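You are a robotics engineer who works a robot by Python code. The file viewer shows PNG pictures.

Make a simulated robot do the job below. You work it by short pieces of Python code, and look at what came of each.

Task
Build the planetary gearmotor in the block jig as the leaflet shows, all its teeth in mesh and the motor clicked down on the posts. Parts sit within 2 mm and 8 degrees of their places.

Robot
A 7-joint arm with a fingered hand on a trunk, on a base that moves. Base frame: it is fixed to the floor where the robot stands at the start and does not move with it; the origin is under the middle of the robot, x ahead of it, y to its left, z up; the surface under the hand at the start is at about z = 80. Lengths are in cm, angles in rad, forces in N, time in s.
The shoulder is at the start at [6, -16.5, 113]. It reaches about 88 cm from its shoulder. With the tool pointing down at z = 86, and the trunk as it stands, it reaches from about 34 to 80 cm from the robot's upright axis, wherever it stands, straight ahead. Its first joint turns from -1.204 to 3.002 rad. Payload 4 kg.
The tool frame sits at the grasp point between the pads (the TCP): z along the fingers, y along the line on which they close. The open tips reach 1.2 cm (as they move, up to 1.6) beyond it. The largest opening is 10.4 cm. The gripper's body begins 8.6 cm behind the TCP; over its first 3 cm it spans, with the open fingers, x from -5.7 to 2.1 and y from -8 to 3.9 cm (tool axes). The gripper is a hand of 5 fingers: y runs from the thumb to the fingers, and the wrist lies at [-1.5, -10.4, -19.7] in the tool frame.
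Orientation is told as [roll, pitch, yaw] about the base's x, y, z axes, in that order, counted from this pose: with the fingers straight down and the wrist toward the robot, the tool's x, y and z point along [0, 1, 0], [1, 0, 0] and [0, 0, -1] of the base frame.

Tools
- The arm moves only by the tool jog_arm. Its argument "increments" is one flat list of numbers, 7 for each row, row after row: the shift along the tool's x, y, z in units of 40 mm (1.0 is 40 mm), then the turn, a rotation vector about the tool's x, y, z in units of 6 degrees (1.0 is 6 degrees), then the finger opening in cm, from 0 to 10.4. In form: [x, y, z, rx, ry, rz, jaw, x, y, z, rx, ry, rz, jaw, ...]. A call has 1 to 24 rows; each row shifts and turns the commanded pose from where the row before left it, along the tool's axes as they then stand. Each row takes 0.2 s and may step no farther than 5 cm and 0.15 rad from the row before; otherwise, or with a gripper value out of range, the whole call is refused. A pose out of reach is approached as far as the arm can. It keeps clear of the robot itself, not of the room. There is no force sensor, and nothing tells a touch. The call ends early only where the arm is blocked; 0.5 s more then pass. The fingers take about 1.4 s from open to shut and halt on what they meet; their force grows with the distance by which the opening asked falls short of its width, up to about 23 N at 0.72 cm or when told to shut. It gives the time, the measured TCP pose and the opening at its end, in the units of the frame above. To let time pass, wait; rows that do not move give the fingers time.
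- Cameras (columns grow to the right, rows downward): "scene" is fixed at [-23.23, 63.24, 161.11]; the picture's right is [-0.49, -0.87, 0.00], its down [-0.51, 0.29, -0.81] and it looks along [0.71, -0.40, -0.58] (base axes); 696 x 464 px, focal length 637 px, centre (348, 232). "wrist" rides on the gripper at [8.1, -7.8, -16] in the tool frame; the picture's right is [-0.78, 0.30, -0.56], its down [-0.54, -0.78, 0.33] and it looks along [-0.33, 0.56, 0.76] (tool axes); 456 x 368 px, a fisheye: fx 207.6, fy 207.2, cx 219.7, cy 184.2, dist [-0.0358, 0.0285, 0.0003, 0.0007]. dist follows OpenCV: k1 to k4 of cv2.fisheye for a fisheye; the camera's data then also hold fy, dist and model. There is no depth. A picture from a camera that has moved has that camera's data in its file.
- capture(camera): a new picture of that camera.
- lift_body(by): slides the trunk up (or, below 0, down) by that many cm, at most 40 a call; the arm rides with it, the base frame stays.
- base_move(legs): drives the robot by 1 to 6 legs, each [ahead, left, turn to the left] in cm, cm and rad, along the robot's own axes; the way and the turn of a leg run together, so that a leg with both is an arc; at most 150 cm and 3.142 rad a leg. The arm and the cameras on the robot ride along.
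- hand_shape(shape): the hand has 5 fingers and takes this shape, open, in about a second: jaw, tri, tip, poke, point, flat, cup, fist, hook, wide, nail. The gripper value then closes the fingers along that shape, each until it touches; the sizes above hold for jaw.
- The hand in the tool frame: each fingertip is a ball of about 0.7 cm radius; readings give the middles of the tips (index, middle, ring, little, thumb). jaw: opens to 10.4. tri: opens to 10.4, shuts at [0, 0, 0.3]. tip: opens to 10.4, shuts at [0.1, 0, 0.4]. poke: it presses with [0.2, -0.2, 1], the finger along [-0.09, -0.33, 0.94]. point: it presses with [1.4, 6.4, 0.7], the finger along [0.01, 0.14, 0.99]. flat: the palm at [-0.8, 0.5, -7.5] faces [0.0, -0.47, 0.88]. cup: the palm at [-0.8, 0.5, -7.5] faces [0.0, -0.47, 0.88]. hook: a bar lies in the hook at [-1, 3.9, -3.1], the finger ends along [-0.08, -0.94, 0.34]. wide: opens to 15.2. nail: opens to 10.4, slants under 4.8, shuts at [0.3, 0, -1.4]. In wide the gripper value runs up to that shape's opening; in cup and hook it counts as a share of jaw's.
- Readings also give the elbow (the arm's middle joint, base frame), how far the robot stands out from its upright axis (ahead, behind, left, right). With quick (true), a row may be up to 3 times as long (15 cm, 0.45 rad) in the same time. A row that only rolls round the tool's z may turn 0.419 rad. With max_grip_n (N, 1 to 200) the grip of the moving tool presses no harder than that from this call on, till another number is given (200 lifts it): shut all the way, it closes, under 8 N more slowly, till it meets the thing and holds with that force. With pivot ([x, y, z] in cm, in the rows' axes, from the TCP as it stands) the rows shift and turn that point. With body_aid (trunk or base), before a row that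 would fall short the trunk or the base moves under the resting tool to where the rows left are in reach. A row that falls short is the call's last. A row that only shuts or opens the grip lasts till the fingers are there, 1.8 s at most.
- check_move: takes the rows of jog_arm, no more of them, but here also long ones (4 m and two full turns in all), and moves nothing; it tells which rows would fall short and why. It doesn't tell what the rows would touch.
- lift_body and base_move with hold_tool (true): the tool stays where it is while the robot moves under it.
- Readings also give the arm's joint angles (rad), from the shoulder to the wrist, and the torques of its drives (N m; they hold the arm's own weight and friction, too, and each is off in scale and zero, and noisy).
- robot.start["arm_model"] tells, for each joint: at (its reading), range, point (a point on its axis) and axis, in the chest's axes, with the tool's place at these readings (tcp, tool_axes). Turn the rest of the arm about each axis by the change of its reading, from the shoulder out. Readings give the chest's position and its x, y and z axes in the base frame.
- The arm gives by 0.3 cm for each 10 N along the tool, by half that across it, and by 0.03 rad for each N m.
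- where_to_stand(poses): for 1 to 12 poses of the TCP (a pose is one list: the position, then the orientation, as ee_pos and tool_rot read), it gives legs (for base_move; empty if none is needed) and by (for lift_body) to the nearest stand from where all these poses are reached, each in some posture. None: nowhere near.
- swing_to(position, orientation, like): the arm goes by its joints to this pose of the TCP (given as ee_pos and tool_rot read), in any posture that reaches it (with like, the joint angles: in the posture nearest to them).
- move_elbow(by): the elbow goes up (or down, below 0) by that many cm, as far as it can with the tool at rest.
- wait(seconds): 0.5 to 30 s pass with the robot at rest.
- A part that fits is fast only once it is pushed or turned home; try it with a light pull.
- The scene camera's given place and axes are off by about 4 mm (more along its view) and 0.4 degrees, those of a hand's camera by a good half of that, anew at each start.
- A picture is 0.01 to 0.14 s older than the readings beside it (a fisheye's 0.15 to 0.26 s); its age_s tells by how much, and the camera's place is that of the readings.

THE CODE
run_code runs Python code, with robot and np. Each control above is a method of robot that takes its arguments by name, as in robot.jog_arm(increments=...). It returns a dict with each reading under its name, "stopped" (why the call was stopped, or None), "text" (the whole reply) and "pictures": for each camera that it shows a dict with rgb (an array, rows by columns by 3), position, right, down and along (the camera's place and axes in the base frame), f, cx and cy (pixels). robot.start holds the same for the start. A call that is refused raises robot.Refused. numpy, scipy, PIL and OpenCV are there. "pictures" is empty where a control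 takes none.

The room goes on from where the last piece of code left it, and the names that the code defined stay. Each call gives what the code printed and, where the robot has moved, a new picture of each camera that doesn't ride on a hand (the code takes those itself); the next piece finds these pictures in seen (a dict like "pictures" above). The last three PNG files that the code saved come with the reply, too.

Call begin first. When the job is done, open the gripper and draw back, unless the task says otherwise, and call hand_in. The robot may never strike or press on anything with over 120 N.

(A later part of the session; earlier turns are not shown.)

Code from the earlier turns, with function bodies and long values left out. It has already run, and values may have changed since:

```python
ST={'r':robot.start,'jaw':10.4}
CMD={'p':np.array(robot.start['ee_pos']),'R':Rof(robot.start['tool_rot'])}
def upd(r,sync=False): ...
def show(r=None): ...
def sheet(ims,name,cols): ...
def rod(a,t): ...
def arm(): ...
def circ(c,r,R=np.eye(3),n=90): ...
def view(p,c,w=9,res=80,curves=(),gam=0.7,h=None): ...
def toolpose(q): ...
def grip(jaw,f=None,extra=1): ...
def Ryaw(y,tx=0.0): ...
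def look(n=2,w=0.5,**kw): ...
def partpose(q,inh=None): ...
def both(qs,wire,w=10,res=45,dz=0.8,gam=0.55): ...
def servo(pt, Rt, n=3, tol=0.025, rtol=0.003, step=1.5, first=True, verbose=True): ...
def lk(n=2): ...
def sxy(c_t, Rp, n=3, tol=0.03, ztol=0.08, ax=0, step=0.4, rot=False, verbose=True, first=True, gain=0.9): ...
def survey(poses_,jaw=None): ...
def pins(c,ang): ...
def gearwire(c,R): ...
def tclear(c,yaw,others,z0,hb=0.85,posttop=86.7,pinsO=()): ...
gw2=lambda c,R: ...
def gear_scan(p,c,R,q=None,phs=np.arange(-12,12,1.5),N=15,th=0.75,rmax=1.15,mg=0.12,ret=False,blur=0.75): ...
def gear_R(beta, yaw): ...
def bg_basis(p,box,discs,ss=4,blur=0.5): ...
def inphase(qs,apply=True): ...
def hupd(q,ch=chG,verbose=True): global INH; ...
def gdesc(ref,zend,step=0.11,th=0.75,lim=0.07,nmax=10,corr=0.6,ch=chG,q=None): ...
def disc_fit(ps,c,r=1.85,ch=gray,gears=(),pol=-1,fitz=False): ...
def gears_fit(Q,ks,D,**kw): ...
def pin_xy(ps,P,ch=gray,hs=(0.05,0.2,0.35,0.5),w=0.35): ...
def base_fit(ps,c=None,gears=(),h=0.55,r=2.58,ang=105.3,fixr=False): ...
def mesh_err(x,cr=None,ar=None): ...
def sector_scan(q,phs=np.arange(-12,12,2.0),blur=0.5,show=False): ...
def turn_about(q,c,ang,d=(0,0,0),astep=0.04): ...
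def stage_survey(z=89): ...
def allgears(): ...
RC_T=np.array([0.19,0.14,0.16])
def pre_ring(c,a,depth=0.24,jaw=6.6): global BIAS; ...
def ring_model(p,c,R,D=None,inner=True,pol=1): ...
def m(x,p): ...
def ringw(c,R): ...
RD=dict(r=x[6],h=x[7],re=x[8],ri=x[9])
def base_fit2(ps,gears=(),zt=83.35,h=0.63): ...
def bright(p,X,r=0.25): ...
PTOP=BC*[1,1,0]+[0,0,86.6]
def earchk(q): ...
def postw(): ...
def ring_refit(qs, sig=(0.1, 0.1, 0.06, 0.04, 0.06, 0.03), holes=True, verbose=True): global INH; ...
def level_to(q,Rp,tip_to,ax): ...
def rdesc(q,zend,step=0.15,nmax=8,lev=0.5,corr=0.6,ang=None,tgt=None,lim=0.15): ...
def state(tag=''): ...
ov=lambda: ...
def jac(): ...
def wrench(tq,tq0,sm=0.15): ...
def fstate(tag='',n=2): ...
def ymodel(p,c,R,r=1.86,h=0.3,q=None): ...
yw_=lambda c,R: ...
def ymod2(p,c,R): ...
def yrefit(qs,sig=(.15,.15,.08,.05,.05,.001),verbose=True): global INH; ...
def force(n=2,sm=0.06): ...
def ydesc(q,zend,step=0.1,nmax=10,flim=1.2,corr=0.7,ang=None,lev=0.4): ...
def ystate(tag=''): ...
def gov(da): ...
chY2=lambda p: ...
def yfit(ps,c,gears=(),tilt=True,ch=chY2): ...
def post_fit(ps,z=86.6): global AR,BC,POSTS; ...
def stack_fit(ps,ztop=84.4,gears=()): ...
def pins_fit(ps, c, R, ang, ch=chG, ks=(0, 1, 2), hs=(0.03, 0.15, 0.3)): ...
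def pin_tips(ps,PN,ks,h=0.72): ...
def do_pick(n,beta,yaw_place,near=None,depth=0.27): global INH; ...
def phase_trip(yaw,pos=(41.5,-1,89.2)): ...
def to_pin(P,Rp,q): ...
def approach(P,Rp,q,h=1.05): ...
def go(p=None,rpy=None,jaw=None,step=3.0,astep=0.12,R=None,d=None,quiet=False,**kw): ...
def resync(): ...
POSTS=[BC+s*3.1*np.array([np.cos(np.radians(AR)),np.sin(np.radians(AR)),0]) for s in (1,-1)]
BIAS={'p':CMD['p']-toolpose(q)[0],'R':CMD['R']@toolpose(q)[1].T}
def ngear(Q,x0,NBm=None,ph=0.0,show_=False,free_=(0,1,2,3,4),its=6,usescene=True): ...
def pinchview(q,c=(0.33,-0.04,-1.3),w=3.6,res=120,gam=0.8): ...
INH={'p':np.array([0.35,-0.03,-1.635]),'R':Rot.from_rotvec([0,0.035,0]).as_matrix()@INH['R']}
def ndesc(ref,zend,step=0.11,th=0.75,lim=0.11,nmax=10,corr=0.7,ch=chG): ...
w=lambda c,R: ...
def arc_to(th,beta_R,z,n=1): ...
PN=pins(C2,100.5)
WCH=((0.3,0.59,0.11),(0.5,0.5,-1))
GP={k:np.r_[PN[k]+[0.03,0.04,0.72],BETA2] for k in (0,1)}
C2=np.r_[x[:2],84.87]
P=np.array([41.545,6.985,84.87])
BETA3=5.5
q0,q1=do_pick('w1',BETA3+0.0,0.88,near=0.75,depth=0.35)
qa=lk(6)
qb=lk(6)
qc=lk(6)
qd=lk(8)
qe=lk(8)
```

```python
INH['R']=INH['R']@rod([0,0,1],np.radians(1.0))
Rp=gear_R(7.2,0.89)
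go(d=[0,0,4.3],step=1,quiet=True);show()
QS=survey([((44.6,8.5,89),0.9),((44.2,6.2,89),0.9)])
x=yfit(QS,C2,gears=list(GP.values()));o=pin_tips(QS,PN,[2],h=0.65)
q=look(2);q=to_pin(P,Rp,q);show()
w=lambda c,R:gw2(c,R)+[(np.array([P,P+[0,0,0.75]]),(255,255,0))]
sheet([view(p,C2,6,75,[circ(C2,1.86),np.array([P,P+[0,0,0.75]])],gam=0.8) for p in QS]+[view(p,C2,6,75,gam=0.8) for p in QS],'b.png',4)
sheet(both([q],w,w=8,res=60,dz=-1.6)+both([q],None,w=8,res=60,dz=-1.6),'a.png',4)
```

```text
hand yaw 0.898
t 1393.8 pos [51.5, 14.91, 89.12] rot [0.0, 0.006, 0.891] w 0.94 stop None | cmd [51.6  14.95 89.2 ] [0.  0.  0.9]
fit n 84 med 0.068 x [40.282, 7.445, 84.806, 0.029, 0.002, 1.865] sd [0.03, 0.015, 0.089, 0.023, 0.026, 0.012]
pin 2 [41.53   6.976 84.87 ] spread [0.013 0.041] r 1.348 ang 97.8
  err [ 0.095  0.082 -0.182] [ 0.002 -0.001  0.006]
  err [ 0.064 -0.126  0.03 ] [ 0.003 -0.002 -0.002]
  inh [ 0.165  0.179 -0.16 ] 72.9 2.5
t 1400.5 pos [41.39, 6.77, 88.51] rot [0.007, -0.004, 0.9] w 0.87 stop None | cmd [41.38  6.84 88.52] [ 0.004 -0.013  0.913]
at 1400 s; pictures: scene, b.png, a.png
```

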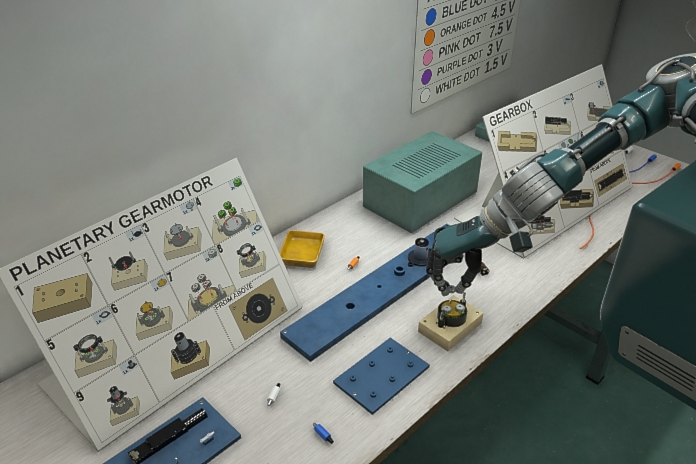

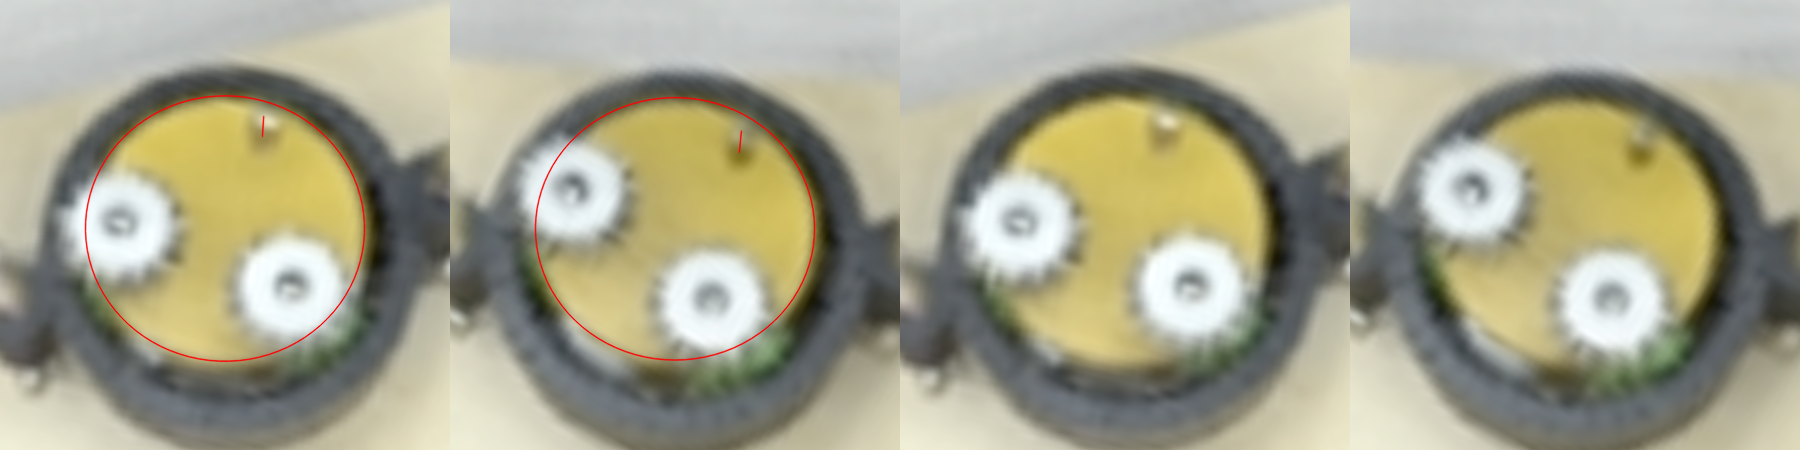

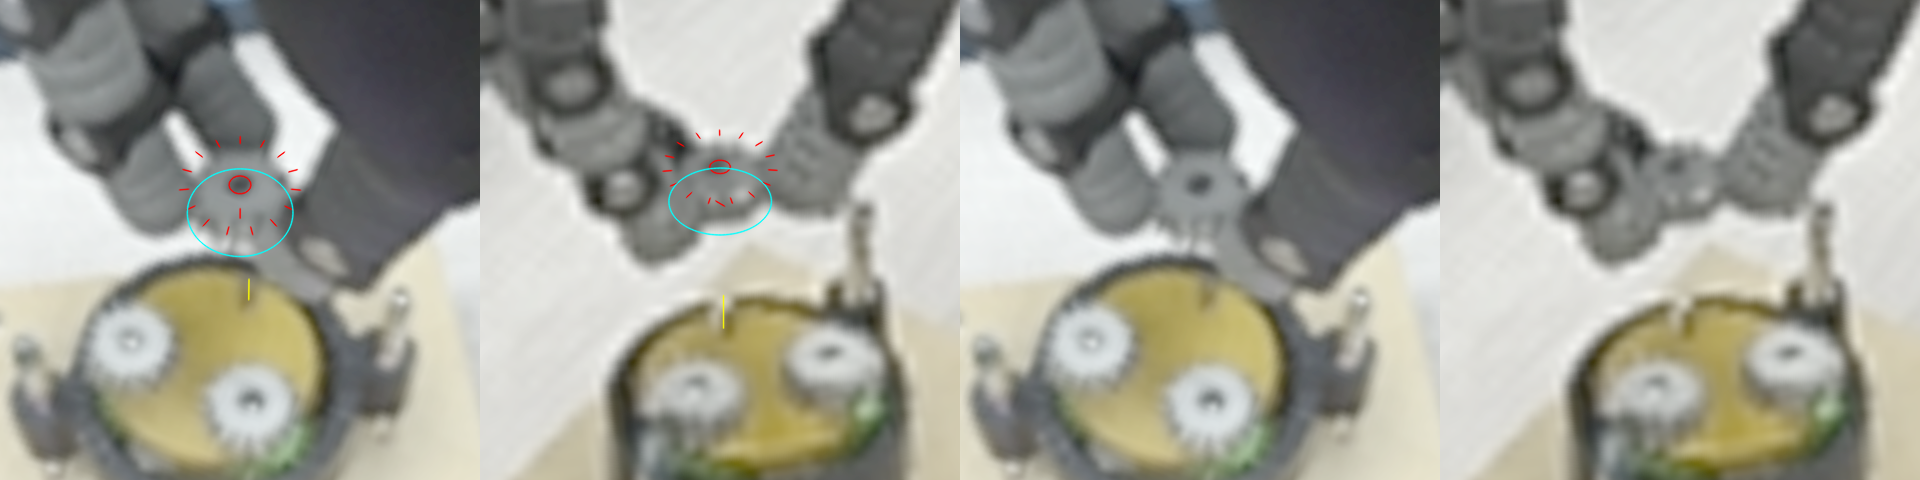

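```python
P=np.array([41.535,6.972,84.87])
q=sxy(P+[0,0,2.9],Rp,n=2,tol=0.05,ax=0.75)
free=np.mean([upd(robot.wait(seconds=0.5))['joint torques'] for i in range(3)],0)
q1=approach(P,Rp,q,h=1.1);show();print(force(2).round(1),q1['ft'])
sheet(both([q1],w,w=7,res=70,dz=-0.6)+both([q1],None,w=7,res=70,dz=-0.6),'a.png',4)
sheet([pinchview(p,(0.1,0.17,0.15)) for p in (q0,q,q1)],'b.png',3)
```

```text
err [ 0.07  -0.158 -0.068] [ 0.003 -0.002 -0.002]
  err [-0.007  0.02  -0.012] [ 0.002 -0.002 -0.002]
  inh [ 0.164  0.181 -0.16 ] 67.0 2.5
  tip [-0.02   0.072  2.249] [10.16, 1.61, 5.38, 2.08, -0.54, 0.34, 0.14]
  inh [ 0.163  0.178 -0.16 ] 53.7 2.2
  tip [-0.009 -0.063  1.502] [10.0, 1.75, 5.1, 1.78, -0.57, 0.44, 0.1]
  err [-0.013  0.081 -0.365] [ 0.002 -0.002 -0.002]
  err [-0.042  0.108 -0.02 ] [ 0.002 -0.002 -0.002]
  err [-0.031 -0.006 -0.009] [ 0.002 -0.002 -0.002]
  inh [ 0.156  0.172 -0.16 ] 49.8 2.7
tip [ 0.02  -0.006  1.107] tilt [0.002 0.002] phase 7.3 0.87 [10.39, 1.87, 5.02, 1.82, -0.52, 0.35, 0.12]
t 1409.1 pos [41.51, 6.78, 86.57] rot [0.007, -0.004, 0.9] w 0.87 stop None | cmd [41.42  6.8  86.55] [ 0.004 -0.013  0.913]
[ 0.3  0.2 -0.  -0.3  2.6 -0.4] [[0.92, 1.1, 0.39], [-0.88, 1.12, 0.37], [-2.58, -0.53, -6.44], [-3.71, -0.63, -6.85], [-0.09, -1.31, 0.33]]
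at 1410 s; pictures: scene, a.png, b.png
```

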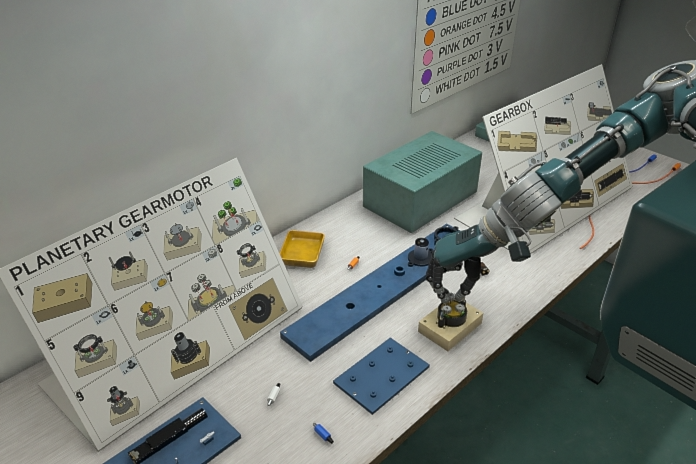

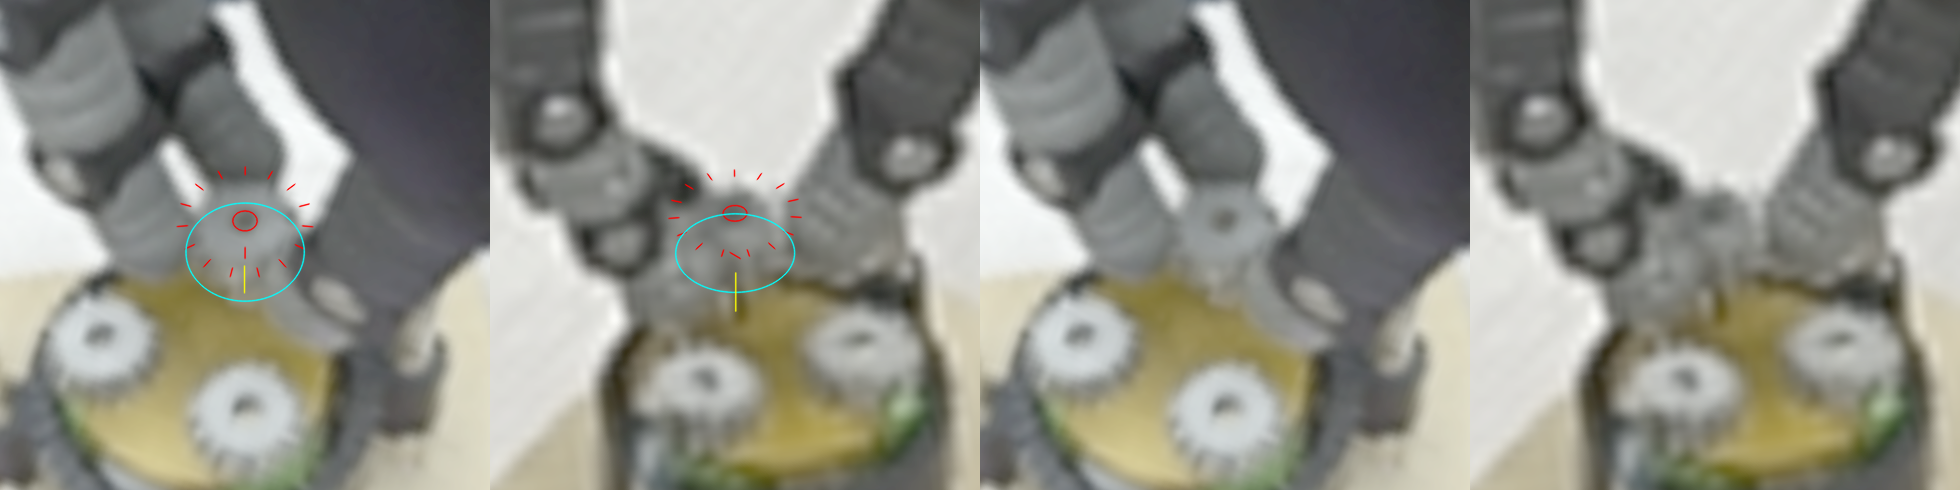

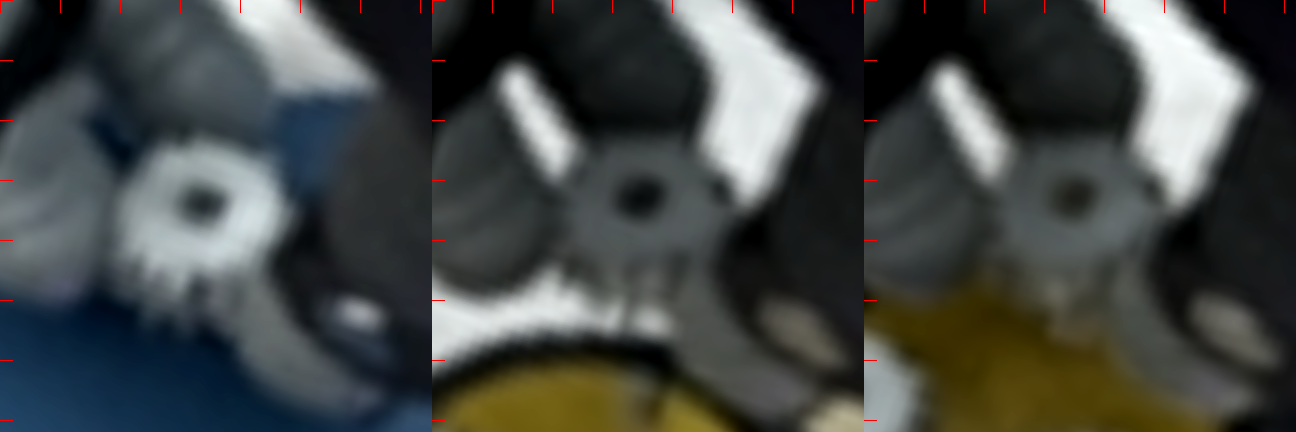

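```python
Pt=P+0.03*np.array([-0.49,-0.87,0])
L=gdesc(Pt,0.52,lim=0.1)
print([wrench(ST['r']['joint torques'],free,0.06)[:3].round(1)],ST['r']['width'])
q1=lk(5)
sheet([pinchview(p,(0.1,0.17,0.15)) for p in L],'b.png',4)
sheet(both([q1],w,w=7,res=70,dz=-0.6)+both([q1],None,w=7,res=70,dz=-0.6),'a.png',4)
```

```text
tip [0.022 0.02  1.104] slip [ 0.013 -0.011] 55 cmdz -0.01 [10.81, 1.16, 4.76, 2.1, -0.51, 0.31, 0.11]
tip [0.031 0.008 1.032] slip [ 0.012 -0.01 ] 51 cmdz -0.05 [10.74, 1.74, 5.15, 2.37, -0.54, 0.35, 0.14]
tip [0.009 0.019 0.88 ] slip [-0.008  0.   ] 47 cmdz -0.0 [10.76, 1.3, 4.98, 2.2, -0.54, 0.37, 0.14]
tip [0.021 0.007 0.743] slip [-0.004 -0.   ] 50 cmdz 0.02 [11.35, 1.59, 5.24, 2.28, -0.54, 0.34, 0.13]
tip [-0.107  0.117  0.668] slip [ 0.033 -0.046] 49 cmdz -0.01 [10.57, 1.83, 5.06, 2.45, -0.54, 0.31, 0.15]
tip [-0.032  0.06   0.592] slip [ 0.034 -0.05 ] 50 cmdz -0.05 [10.37, 2.02, 5.37, 2.13, -0.55, 0.34, 0.15]
tip [ 0.02  -0.038  0.416] slip [0.005 0.01 ] 69 cmdz 0.05 [10.57, 1.2, 5.19, 2.32, -0.57, 0.32, 0.14]
[array([ 0.4,  0.4, -0.7])] 0.86
at 1418 s; pictures: scene, b.png, a.png
```

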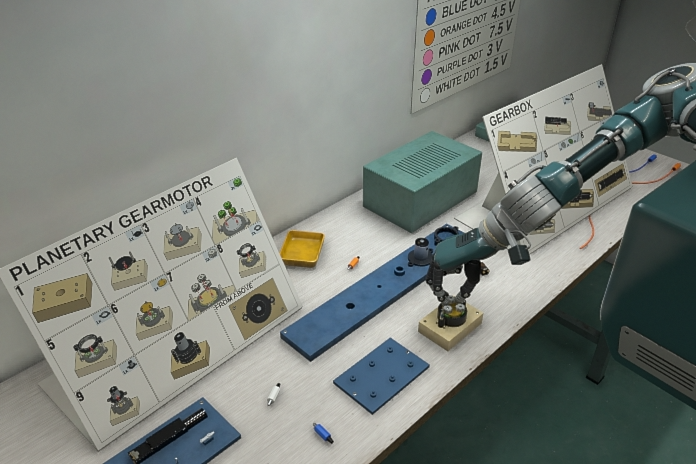

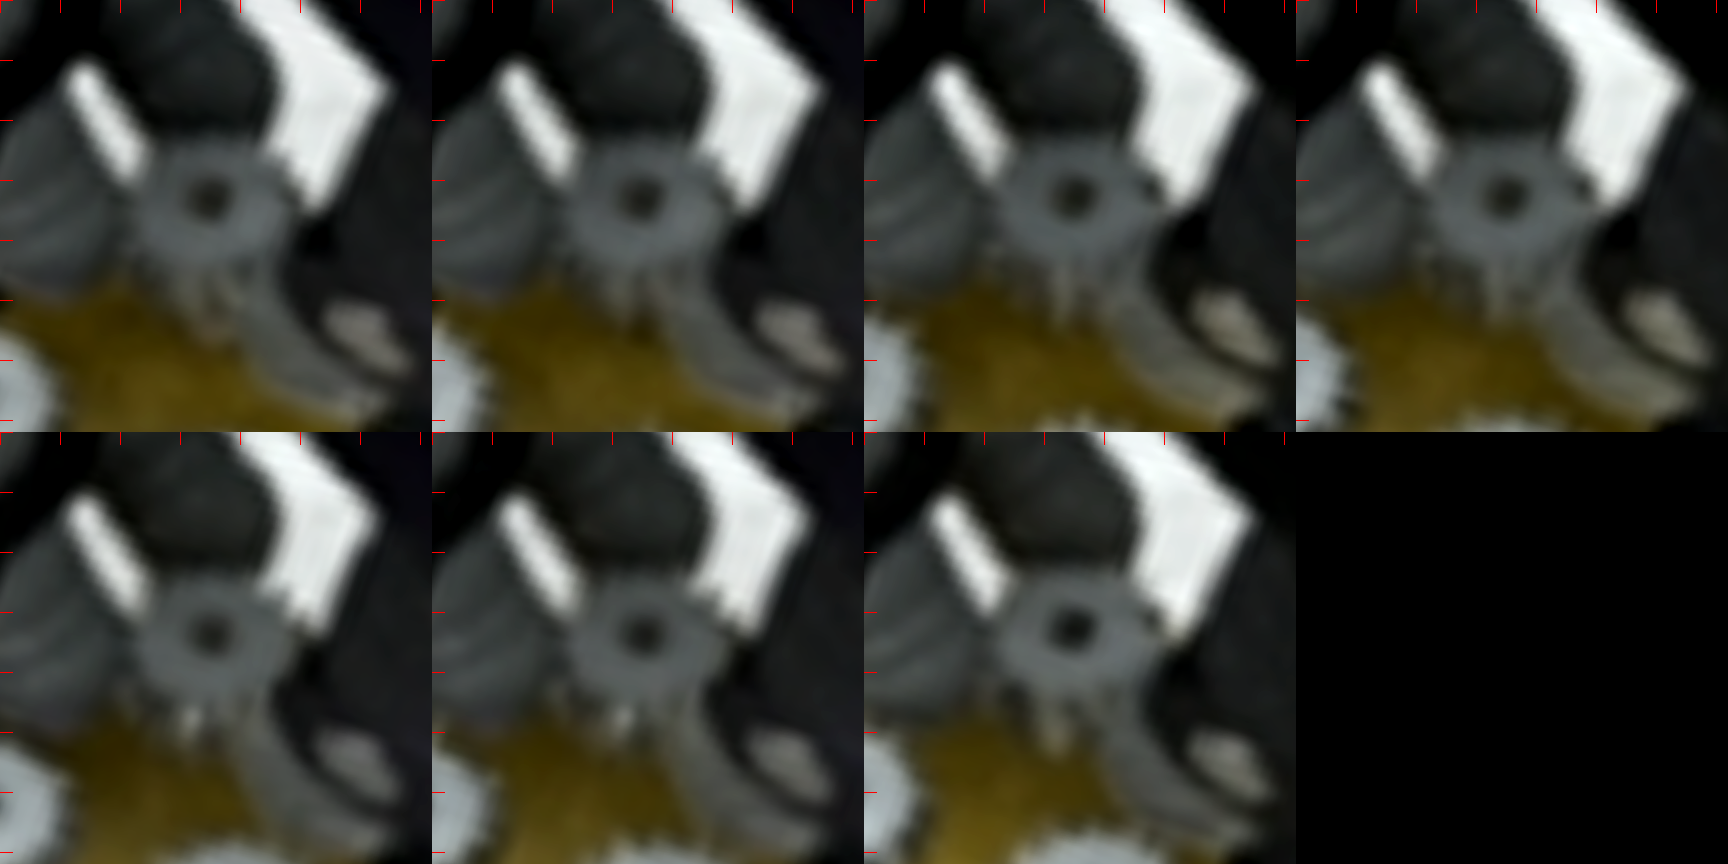

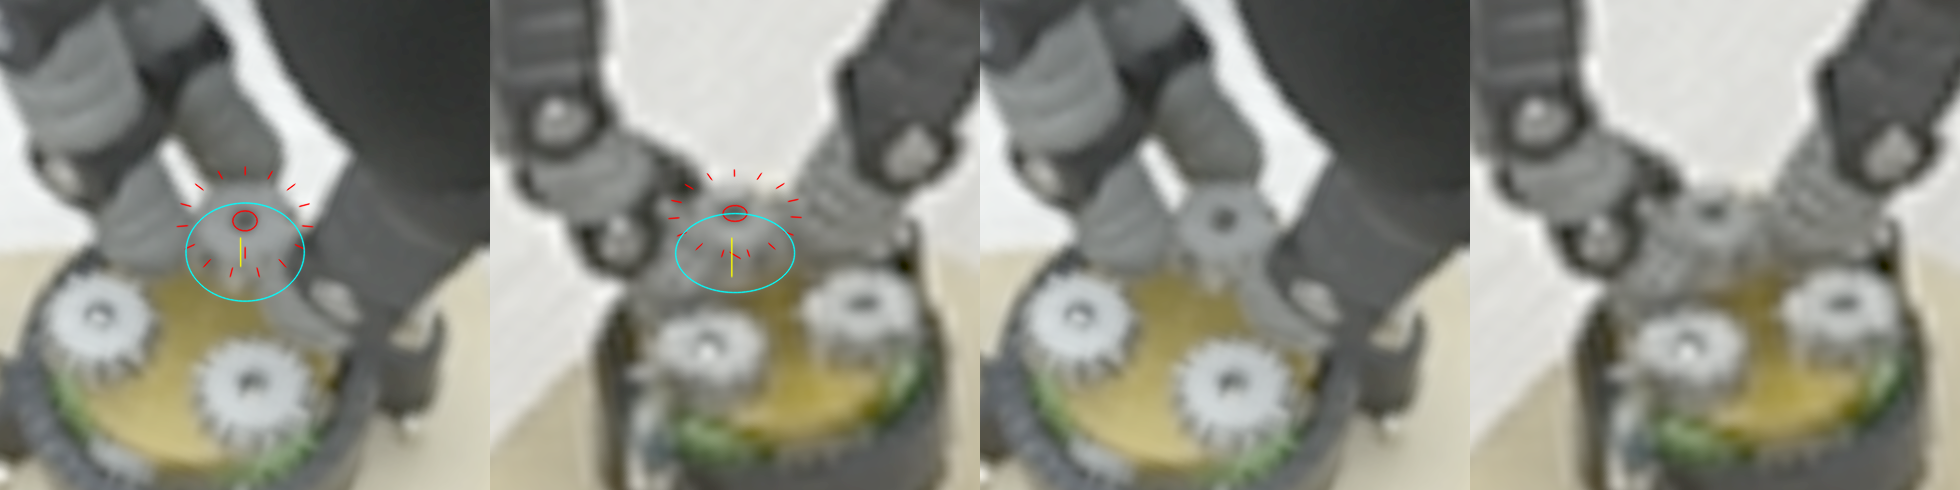

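```python
grip(1.8,5,2);qa=lk(3);print(force(1).round(1))
go(d=[0,0,1.2],step=0.3,quiet=True);go(d=[0,0,2.2],step=1,quiet=True);show()
QS=survey([((44,11,89),0.8),((44.2,7.5,89),0.8),((43.8,5.5,89),1.05),((43.2,5.5,89.0),0.3)])
PN=pins(C2,99)
ims=[view(p,C2,6,65,[circ(C2,1.86)]+[circ(P_+[0,0,0.7],0.84) for P_ in PN],gam=0.8) for p in [qa]+QS]
sheet(ims+[view(p,C2,6,65,gam=0.8) for p in [QS[3]['S']]+QS],'a.png',5)
```

```text
w 1.6 [[0.87, 1.63, 0.44], [-0.87, 1.52, 0.35], [-2.43, -0.67, -5.64], [-3.63, -0.85, -6.32], [0.0, -1.76, 0.3]] None
[ 0.4  0.6 -0.5 -1.8  2.9  0.1]
t 1423.2 pos [41.42, 6.64, 89.19] rot [0.007, -0.004, 0.9] w 1.6 stop None | cmd [41.45  6.66 89.32] [ 0.004 -0.013  0.913]
at 1430 s; pictures: scene, a.png
```

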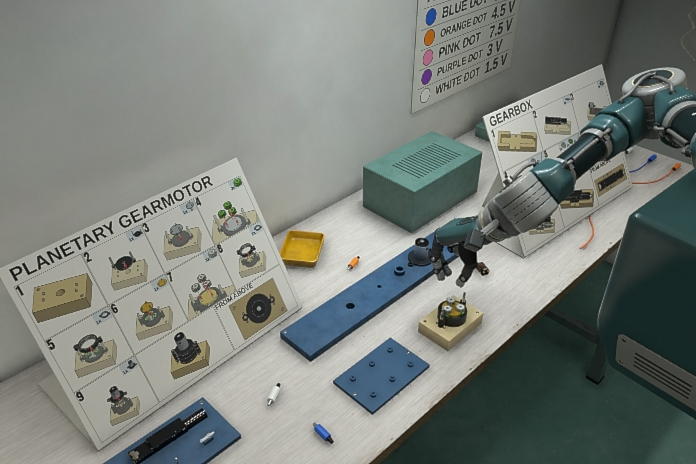

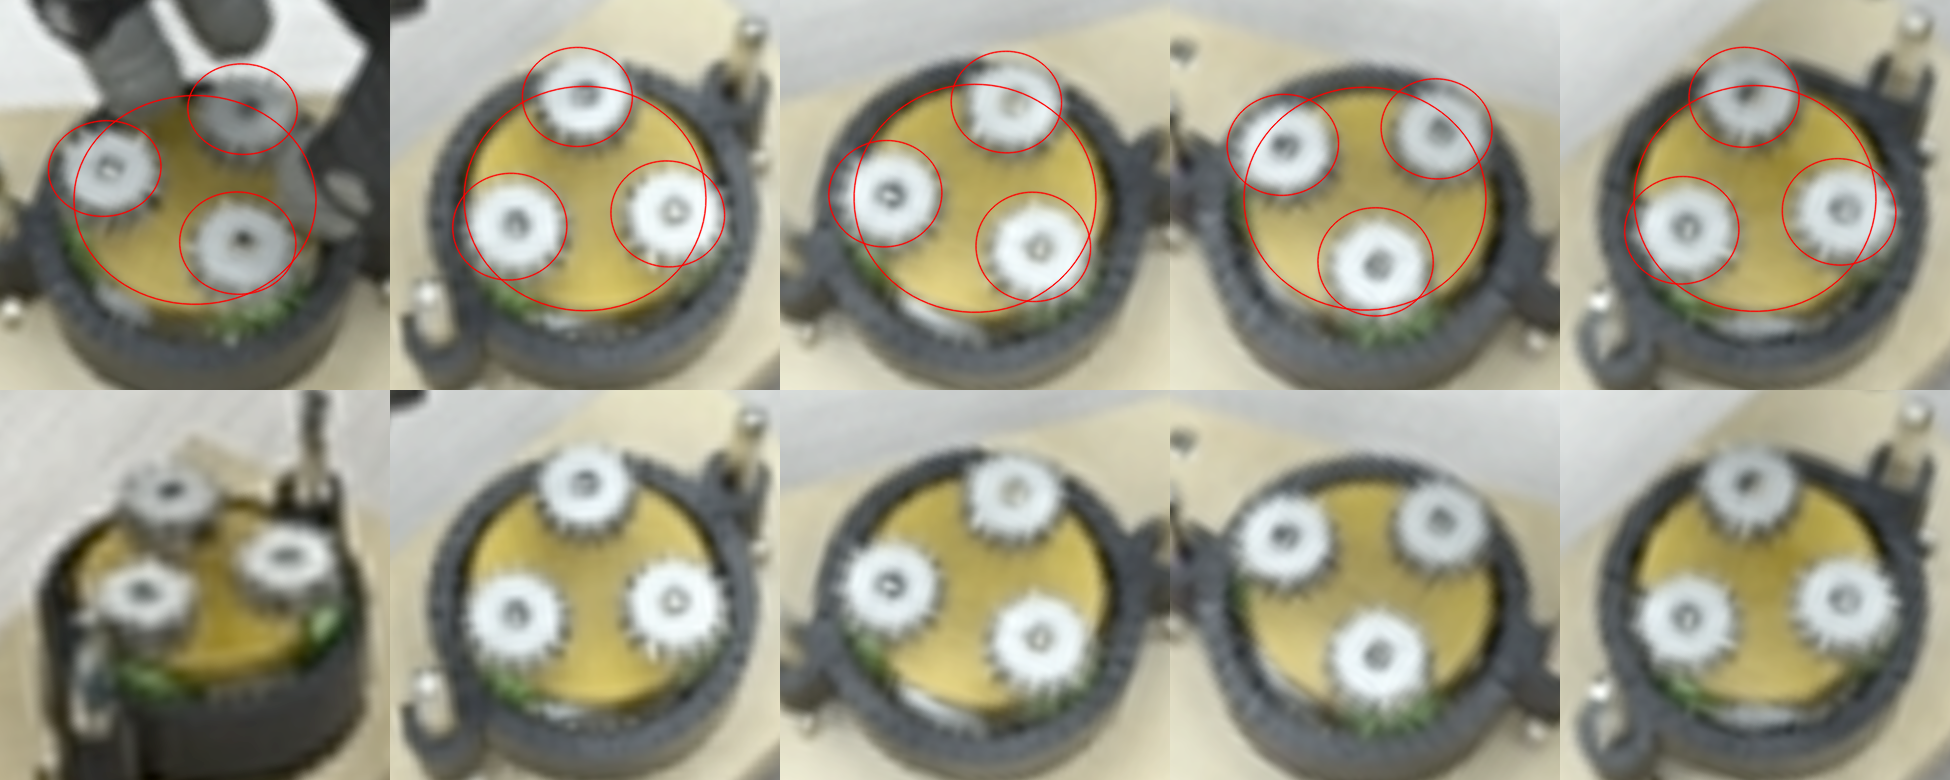

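```python
C2=C2+[-0.03,-0.09,0];PN=pins(C2,99.5)
GP={k:np.r_[PN[k]+[0,0,0.7],6.0] for k in (0,1,2)}
x=yfit(QS,C2,gears=list(GP.values()));C2=np.r_[x[:2],84.87]
D2=[(C2,1.86),(C2-[0,0,0.3],2.2)]
gears_fit(QS,[0,1,2],D2,chs=WCH)
cm=np.mean([GP[k][:3] for k in GP],0);print(cm)
print([(mesh_err(GP[k]),mesh_err(GP[k],cm)) for k in GP])
print(RD,PTOP)
```

```text
fit n 104 med 0.092 x [40.264, 7.379, 84.854, 0.021, 0.04, 1.88] sd [0.012, 0.008, 0.029, 0.014, 0.021, 0.007]
  centre [40.041  8.734 85.545] phase 19.0 per view [19.1 19.5 18.3 19.1] [0.08 0.09 0.07 0.06] cost [1.09 0.91 1.07 0.96]
0 r 1.373 ang 99.3 z 0.675
  centre [39.196  6.541 85.528] phase 4.0 per view [3.8 4.4 3.7 4.2] [0.1  0.1  0.07 0.1 ] cost [0.94 0.82 0.83 0.79]
1 r 1.358 ang 98.1 z 0.658
  centre [41.54   6.893 85.55 ] phase 5.8 per view [7.  6.5 3.  6.1] [0.05 0.06 0.04 0.04] cost [1.12 1.17 1.15 1.  ]
2 r 1.366 ang 99.1 z 0.68
[40.25887167  7.38921063 85.54088254]
[((np.float64(0.057), np.float64(1.333)), (np.float64(0.123), np.float64(1.363))), ((np.float64(-0.027), np.float64(1.32)), (np.float64(-0.088), np.float64(1.36))), ((np.float64(-0.054), np.float64(1.446)), (np.float64(-0.059), np.float64(1.374)))]
{'r': np.float64(2.5453246974071377), 'h': np.float64(1.1985606289988622), 're': np.float64(0.5150041251309294), 'ri': 2.18} [40.167  7.462 86.6  ]
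at 1430 s; pictures: none, as the robot has not moved
```

```python
go([42,9,92],R=Ryaw(0.1),quiet=True)
upd(robot.hand_shape(shape='nail'));q=resync();grip(2.5,5,1);show()
NG=np.array([0.3,-0.05,-1.5])
def nail_at(c,yaw,jaw=2.4):
    global BIAS
    Rg=Ryaw(yaw);tp=np.array(c)-Rg@NG
    go([tp[0],tp[1],max(CMD['p'][2],88)],R=Rg,jaw=jaw,quiet=True)
    go(tp+[0,0,3.0],step=1.5,quiet=True);q=look(2);BIAS={'p':CMD['p']-toolpose(q)[0],'R':CMD['R']@toolpose(q)[1].T}
    q=servo(tp+[0,0,1.2],Rg,n=1,tol=0.07,rtol=0.02,verbose=False,step=0.8)
    return tp,Rg
tp,Rg=nail_at(GP[0][:3],0.07);q=lk(3);show()
free=np.mean([upd(robot.wait(seconds=0.5))['joint torques'] for i in range(3)],0)
q2=servo(tp,Rg,n=4,tol=0.045,rtol=0.02,step=0.5);q2=lk(3);print(force(1).round(1),q2['ft'])
cw=[circ(GP[k][:3],0.84) for k in GP]
sheet([view(p,GP[0][:3],7,65,cw,gam=0.7) for p in (q,q['S'],q2,q2['S'])],'a.png',4)
```

```text
w 2.51 [[0.33, 1.91, -1.44], [-0.91, -0.43, -4.78], [-2.45, -0.72, -5.58], [-3.66, -0.84, -6.19], [0.23, -2.0, -1.51]] None
t 1435.3 pos [41.92, 8.93, 92.02] rot [-0.005, 0.008, 0.094] w 2.51 stop None | cmd [41.95  8.91 91.99] [0.  0.  0.1]
t 1440.8 pos [40.13, 8.57, 85.38] rot [-0.002, 0.0, 0.074] w 2.5 stop None | cmd [40.05  8.37 85.2 ] [ 0.007 -0.005  0.085]
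  err [0.051 0.076 0.107] [0.0006 0.0007 0.0032]
  err [-0.023 -0.013  0.   ] [-0.0001 -0.0014 -0.0053]
[ 0.2  0.1  0.3 -0.7  3.  -1. ] [[0.31, 2.04, -1.5], [-0.91, -0.43, -4.78], [-2.45, -0.72, -5.58], [-3.66, -0.84, -6.19], [0.23, -2.0, -1.51]]
at 1446 s; pictures: scene, a.png
```

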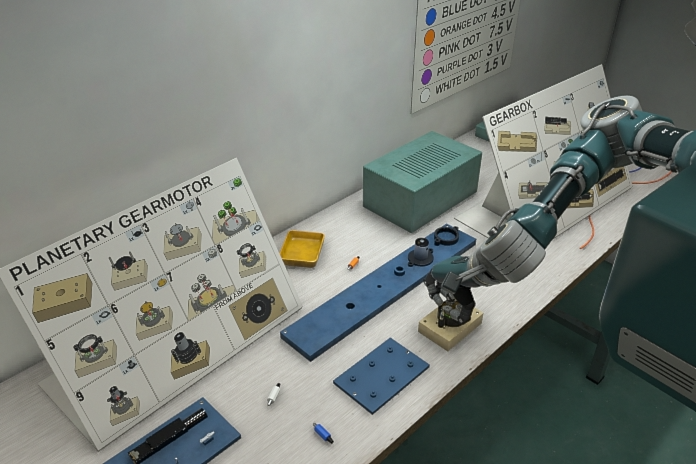

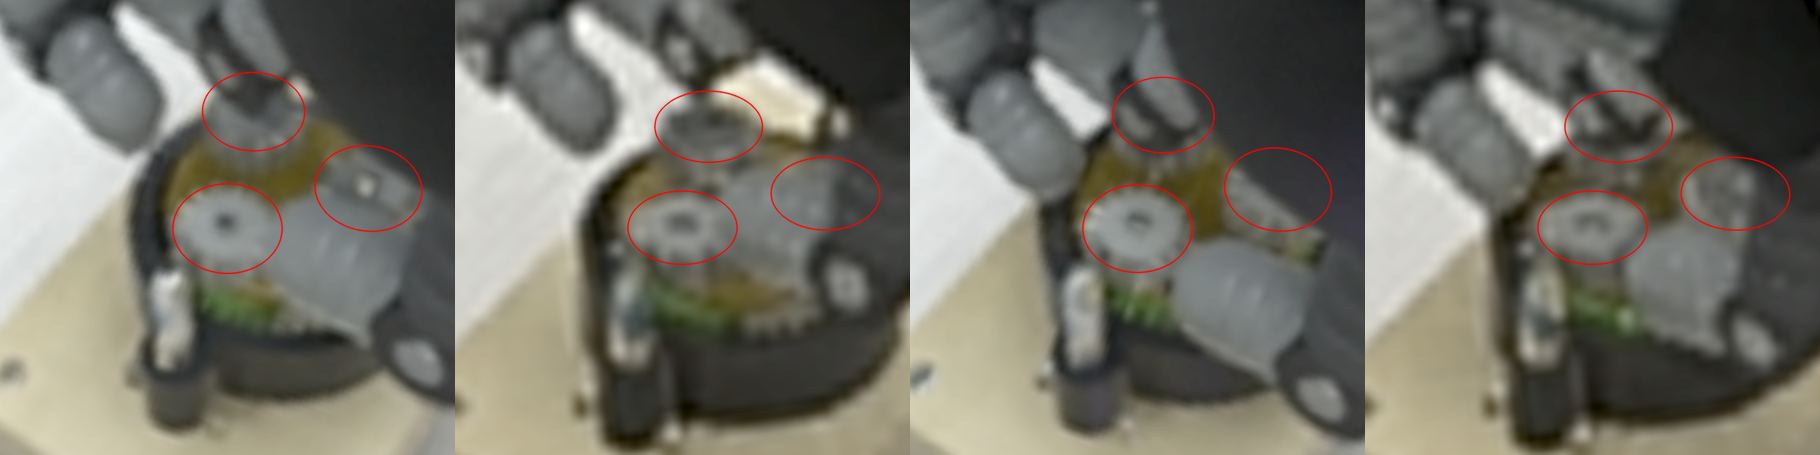

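```python
grip(1.8,3,1);grip(0,3,3);qa=lk(6);print(force(1).round(1))
t,R=toolpose(qa);INH={'p':R.T@(GP[0][:3]-t),'R':R.T@rod([0,0,1],np.radians(GP[0][3]))};print(INH['p']);hupd(qa)
c,R=partpose(qa);print(c,np.degrees(np.arctan2(*(c-cm)[1::-1])))
print(gear_scan(q2,GP[0][:3],rod([0,0,1],np.radians(GP[0][3])),None,rmax=0.95,blur=0.5),gear_scan(qa,c,R,None,rmax=0.95,blur=0.5))
sheet([view(p,GP[0][:3],4,110,gearwire(c,R),gam=0.8) for p in (q2,qa)]+[view(p,GP[0][:3],4,110,gam=0.8) for p in (q2,qa)],'a.png',4)
```

```text
w 1.75 [[0.35, 1.59, -1.26], [-0.86, -0.41, -4.84], [-2.45, -0.72, -5.58], [-3.66, -0.84, -6.19], [0.26, -1.72, -1.5]] None
w 1.13 [[0.41, 1.36, -1.37], [-0.93, -0.38, -5.29], [-2.55, -0.55, -6.1], [-3.65, -0.66, -6.62], [0.33, -1.45, -1.42]] None
[ 0.9  0.4 -1.  -2.   1.3  1. ]
[ 0.30142983 -0.07808149 -1.4955068 ]
  inh [ 0.286  0.077 -1.496] 68.5 4.9
[40.19700459  8.73092121 85.54459364] 92.64007269311192
(np.float64(0.11512479654244269), np.float64(0.1031381648532042), np.float64(1.3324968767213248)) (np.float64(6.115393023824335), np.float64(0.030529421736899164), np.float64(1.0826440110944797))
at 1451 s; pictures: scene, a.png
```

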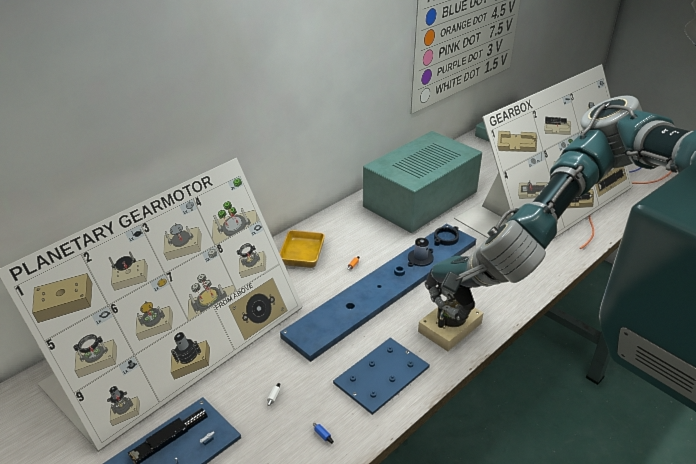

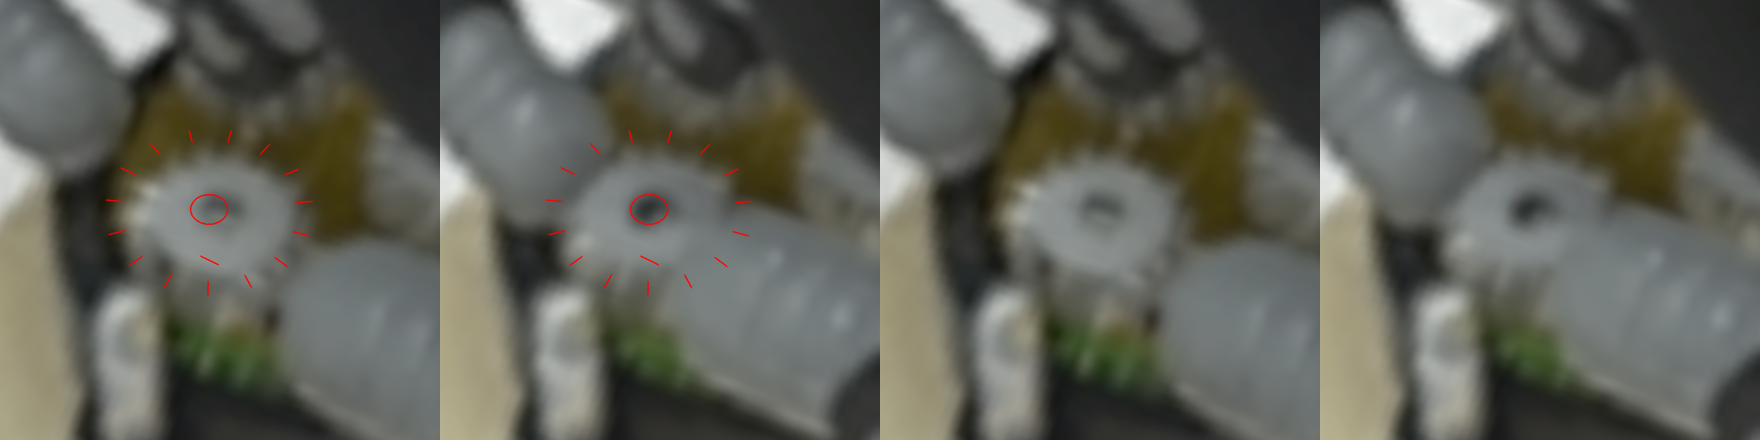

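```python
cg=GP[0][:3]+[0.08,0,0]
t,R=toolpose(qa);off=R.T@(cg-t)
turn_about(qa,cg,np.radians(10),d=(-0.1,-0.01,0.02),astep=0.03);qb=lk(4);t,R=toolpose(qb);print(t+R@off,force(1).round(1))
grip(2.4,3,2);qc=lk(3)
go(d=[0,0,1.2],step=0.3,quiet=True);go(d=[0,0,3],step=1,quiet=True);show()
def wsurvey():
    global C2,cm
    QS=survey([((43.2,5.5,88.2),0.3),((43.8,5.5,88.2),1.05),((44.2,7.5,88.2),0.8),((44,11,88.4),0.8)])
    x=yfit(QS,C2,gears=list(GP.values()));C2=np.r_[x[:2],84.87];D2=[(C2,1.86),(C2-[0,0,0.3],2.2)]
    gears_fit(QS,[0,1,2],D2,chs=WCH);cm=np.mean([GP[k][:3] for k in GP],0);print(cm)
    print([(float(mesh_err(GP[k])[0]),float(mesh_err(GP[k],cm)[0])) for k in GP])
    sheet([view(p,C2,6,75,sum([gearwire(GP[k][:3],rod([0,0,1],np.radians(GP[k][3]))) for k in GP],[]),gam=0.8) for p in QS]+[view(p,C2,6,75,gam=0.8) for p in QS],'a.png',4);return QS
QS=wsurvey()
```

```text
[40.04501503  8.68805048 85.54741998] [ 0.5  0.1  0.2 -0.5  3.2 -1.5]
w 2.45 [[0.27, 2.02, -1.41], [-0.89, -0.38, -4.67], [-2.49, -0.69, -5.7], [-3.6, -0.82, -6.21], [0.19, -1.92, -1.55]] None
t 1458.3 pos [40.01, 8.5, 88.46] rot [0.001, 0.007, 0.245] w 2.45 stop None | cmd [40.01  8.41 88.34] [ 0.009 -0.003  0.257]
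fit n 102 med 0.082 x [40.253, 7.356, 84.809, 0.017, 0.029, 1.879] sd [0.011, 0.007, 0.027, 0.014, 0.022, 0.007]
  centre [40.059  8.704 85.528] phase 10.0 per view [ 8.7 10.  10.7 10.8] [0.06 0.09 0.06 0.05] cost [0.96 1.22 1.03 1.15]
0 r 1.362 ang 98.2 z 0.658
  centre [39.175  6.526 85.507] phase 2.9 per view [2.5 2.9 3.2 2.9] [0.1  0.07 0.1  0.13] cost [0.83 0.85 0.95 0.88]
1 r 1.361 ang 97.6 z 0.637
  centre [41.527  6.881 85.531] phase 5.7 per view [5.9 4.  6.7 6. ] [0.07 0.06 0.06 0.08] cost [0.93 1.27 1.19 1.04]
2 r 1.36 ang 99.6 z 0.661
[40.25392955  7.37056622 85.52203851]
[(-0.076, -0.016), (-0.045, -0.116), (-0.071, -0.058)]
at 1465 s; pictures: scene, a.png
```

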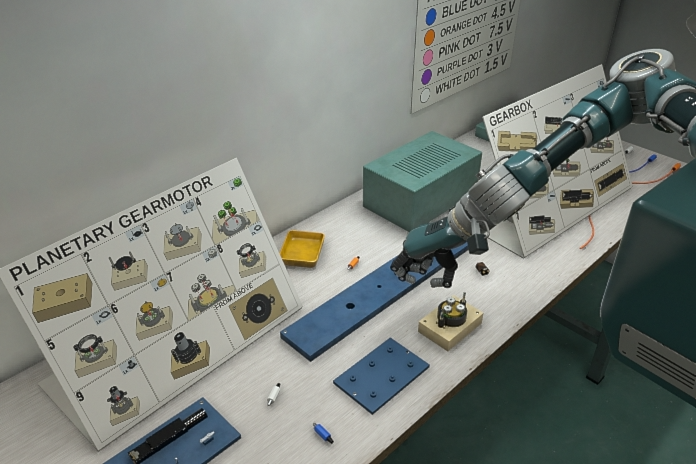

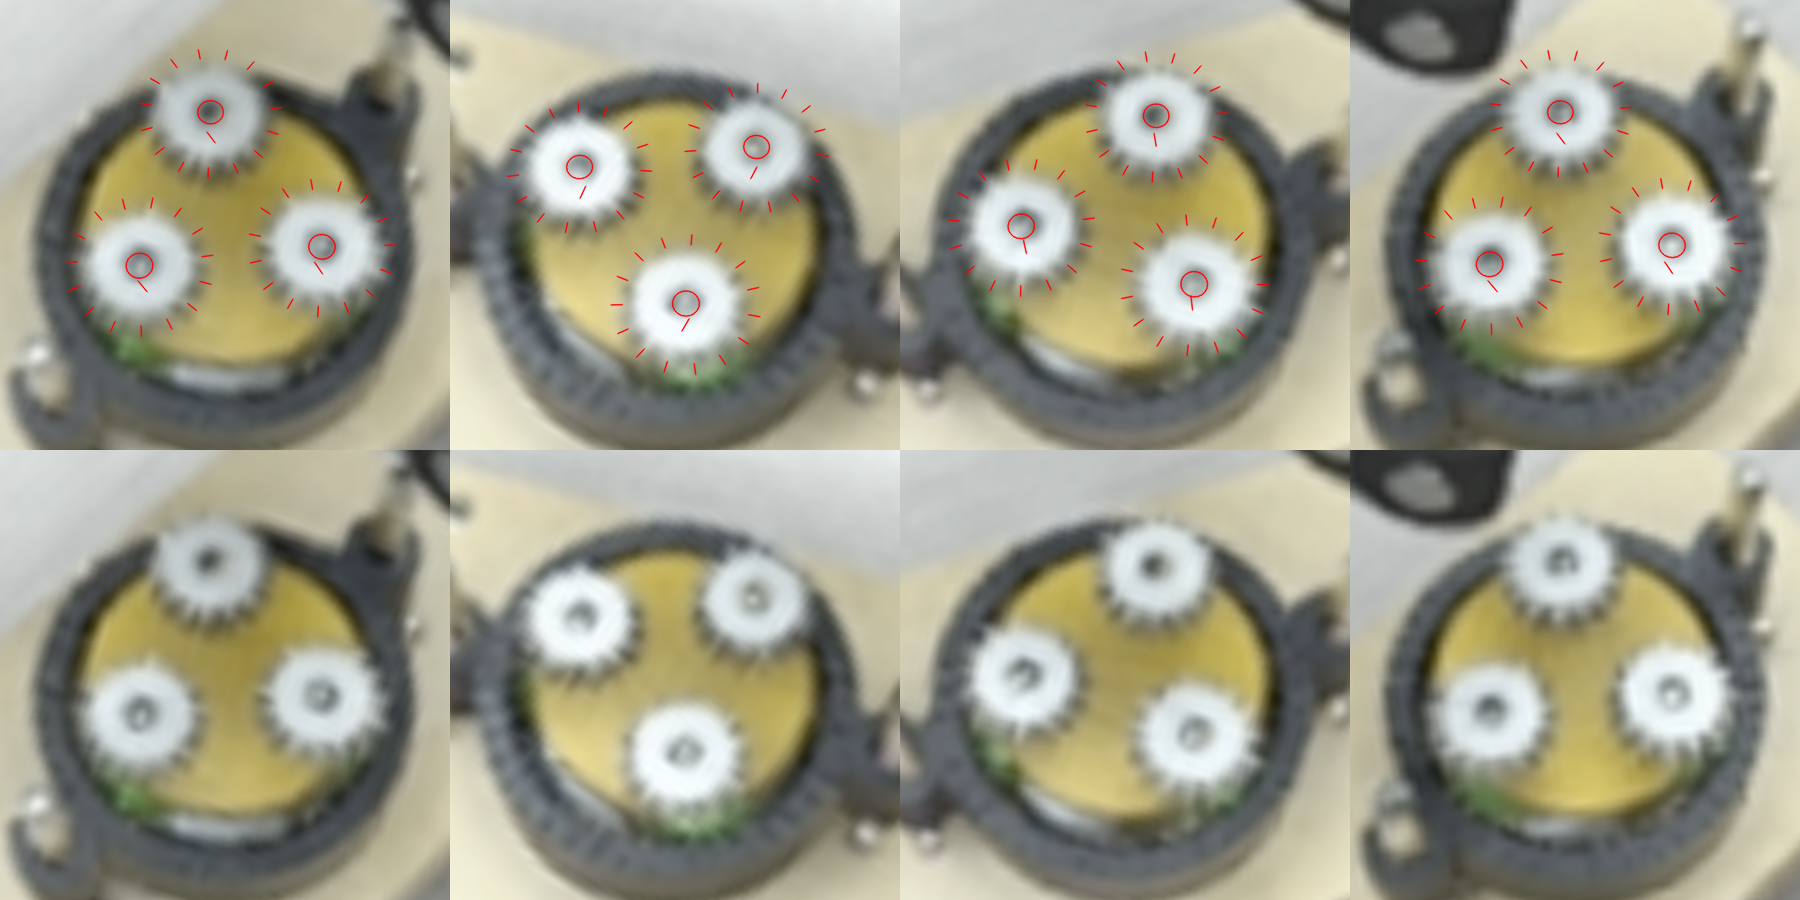

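```python
print(RC_T)
Q2=QS+survey([((46,10,88.4),1.3),((45.5,7,88.4),0.75),((43.5,3.5,88.4),0.1),((41,1.5,88.4),-0.4)])
stack_fit(Q2)
try: print(post_fit(Q2))
except Exception as e: print(e)
for k in (0,1):
    sheet([view(p,np.r_[POSTS[k][:2],85.6],3.2,70,postw()+[circ(np.r_[POSTS[k][:2],84.55],0.515)],gam=0.8) for p in Q2]+[view(p,np.r_[POSTS[k][:2],85.6],3.2,70,gam=0.8) for p in Q2],'ab'[k]+'.png',8)
```

```text
[0.19 0.14 0.16]
fit n 394 med 0.114 x [40.168, 7.394, 2.596, 84.479] sd [0.004, 0.003, 0.003, 0.017]
posts [40.263  7.356 86.6  ] 106.47 6.415
(array([40.26333202,  7.35562334, 86.6       ]), np.float64(106.46737670035758))
at 1474 s; pictures: scene, a.png, b.png
```

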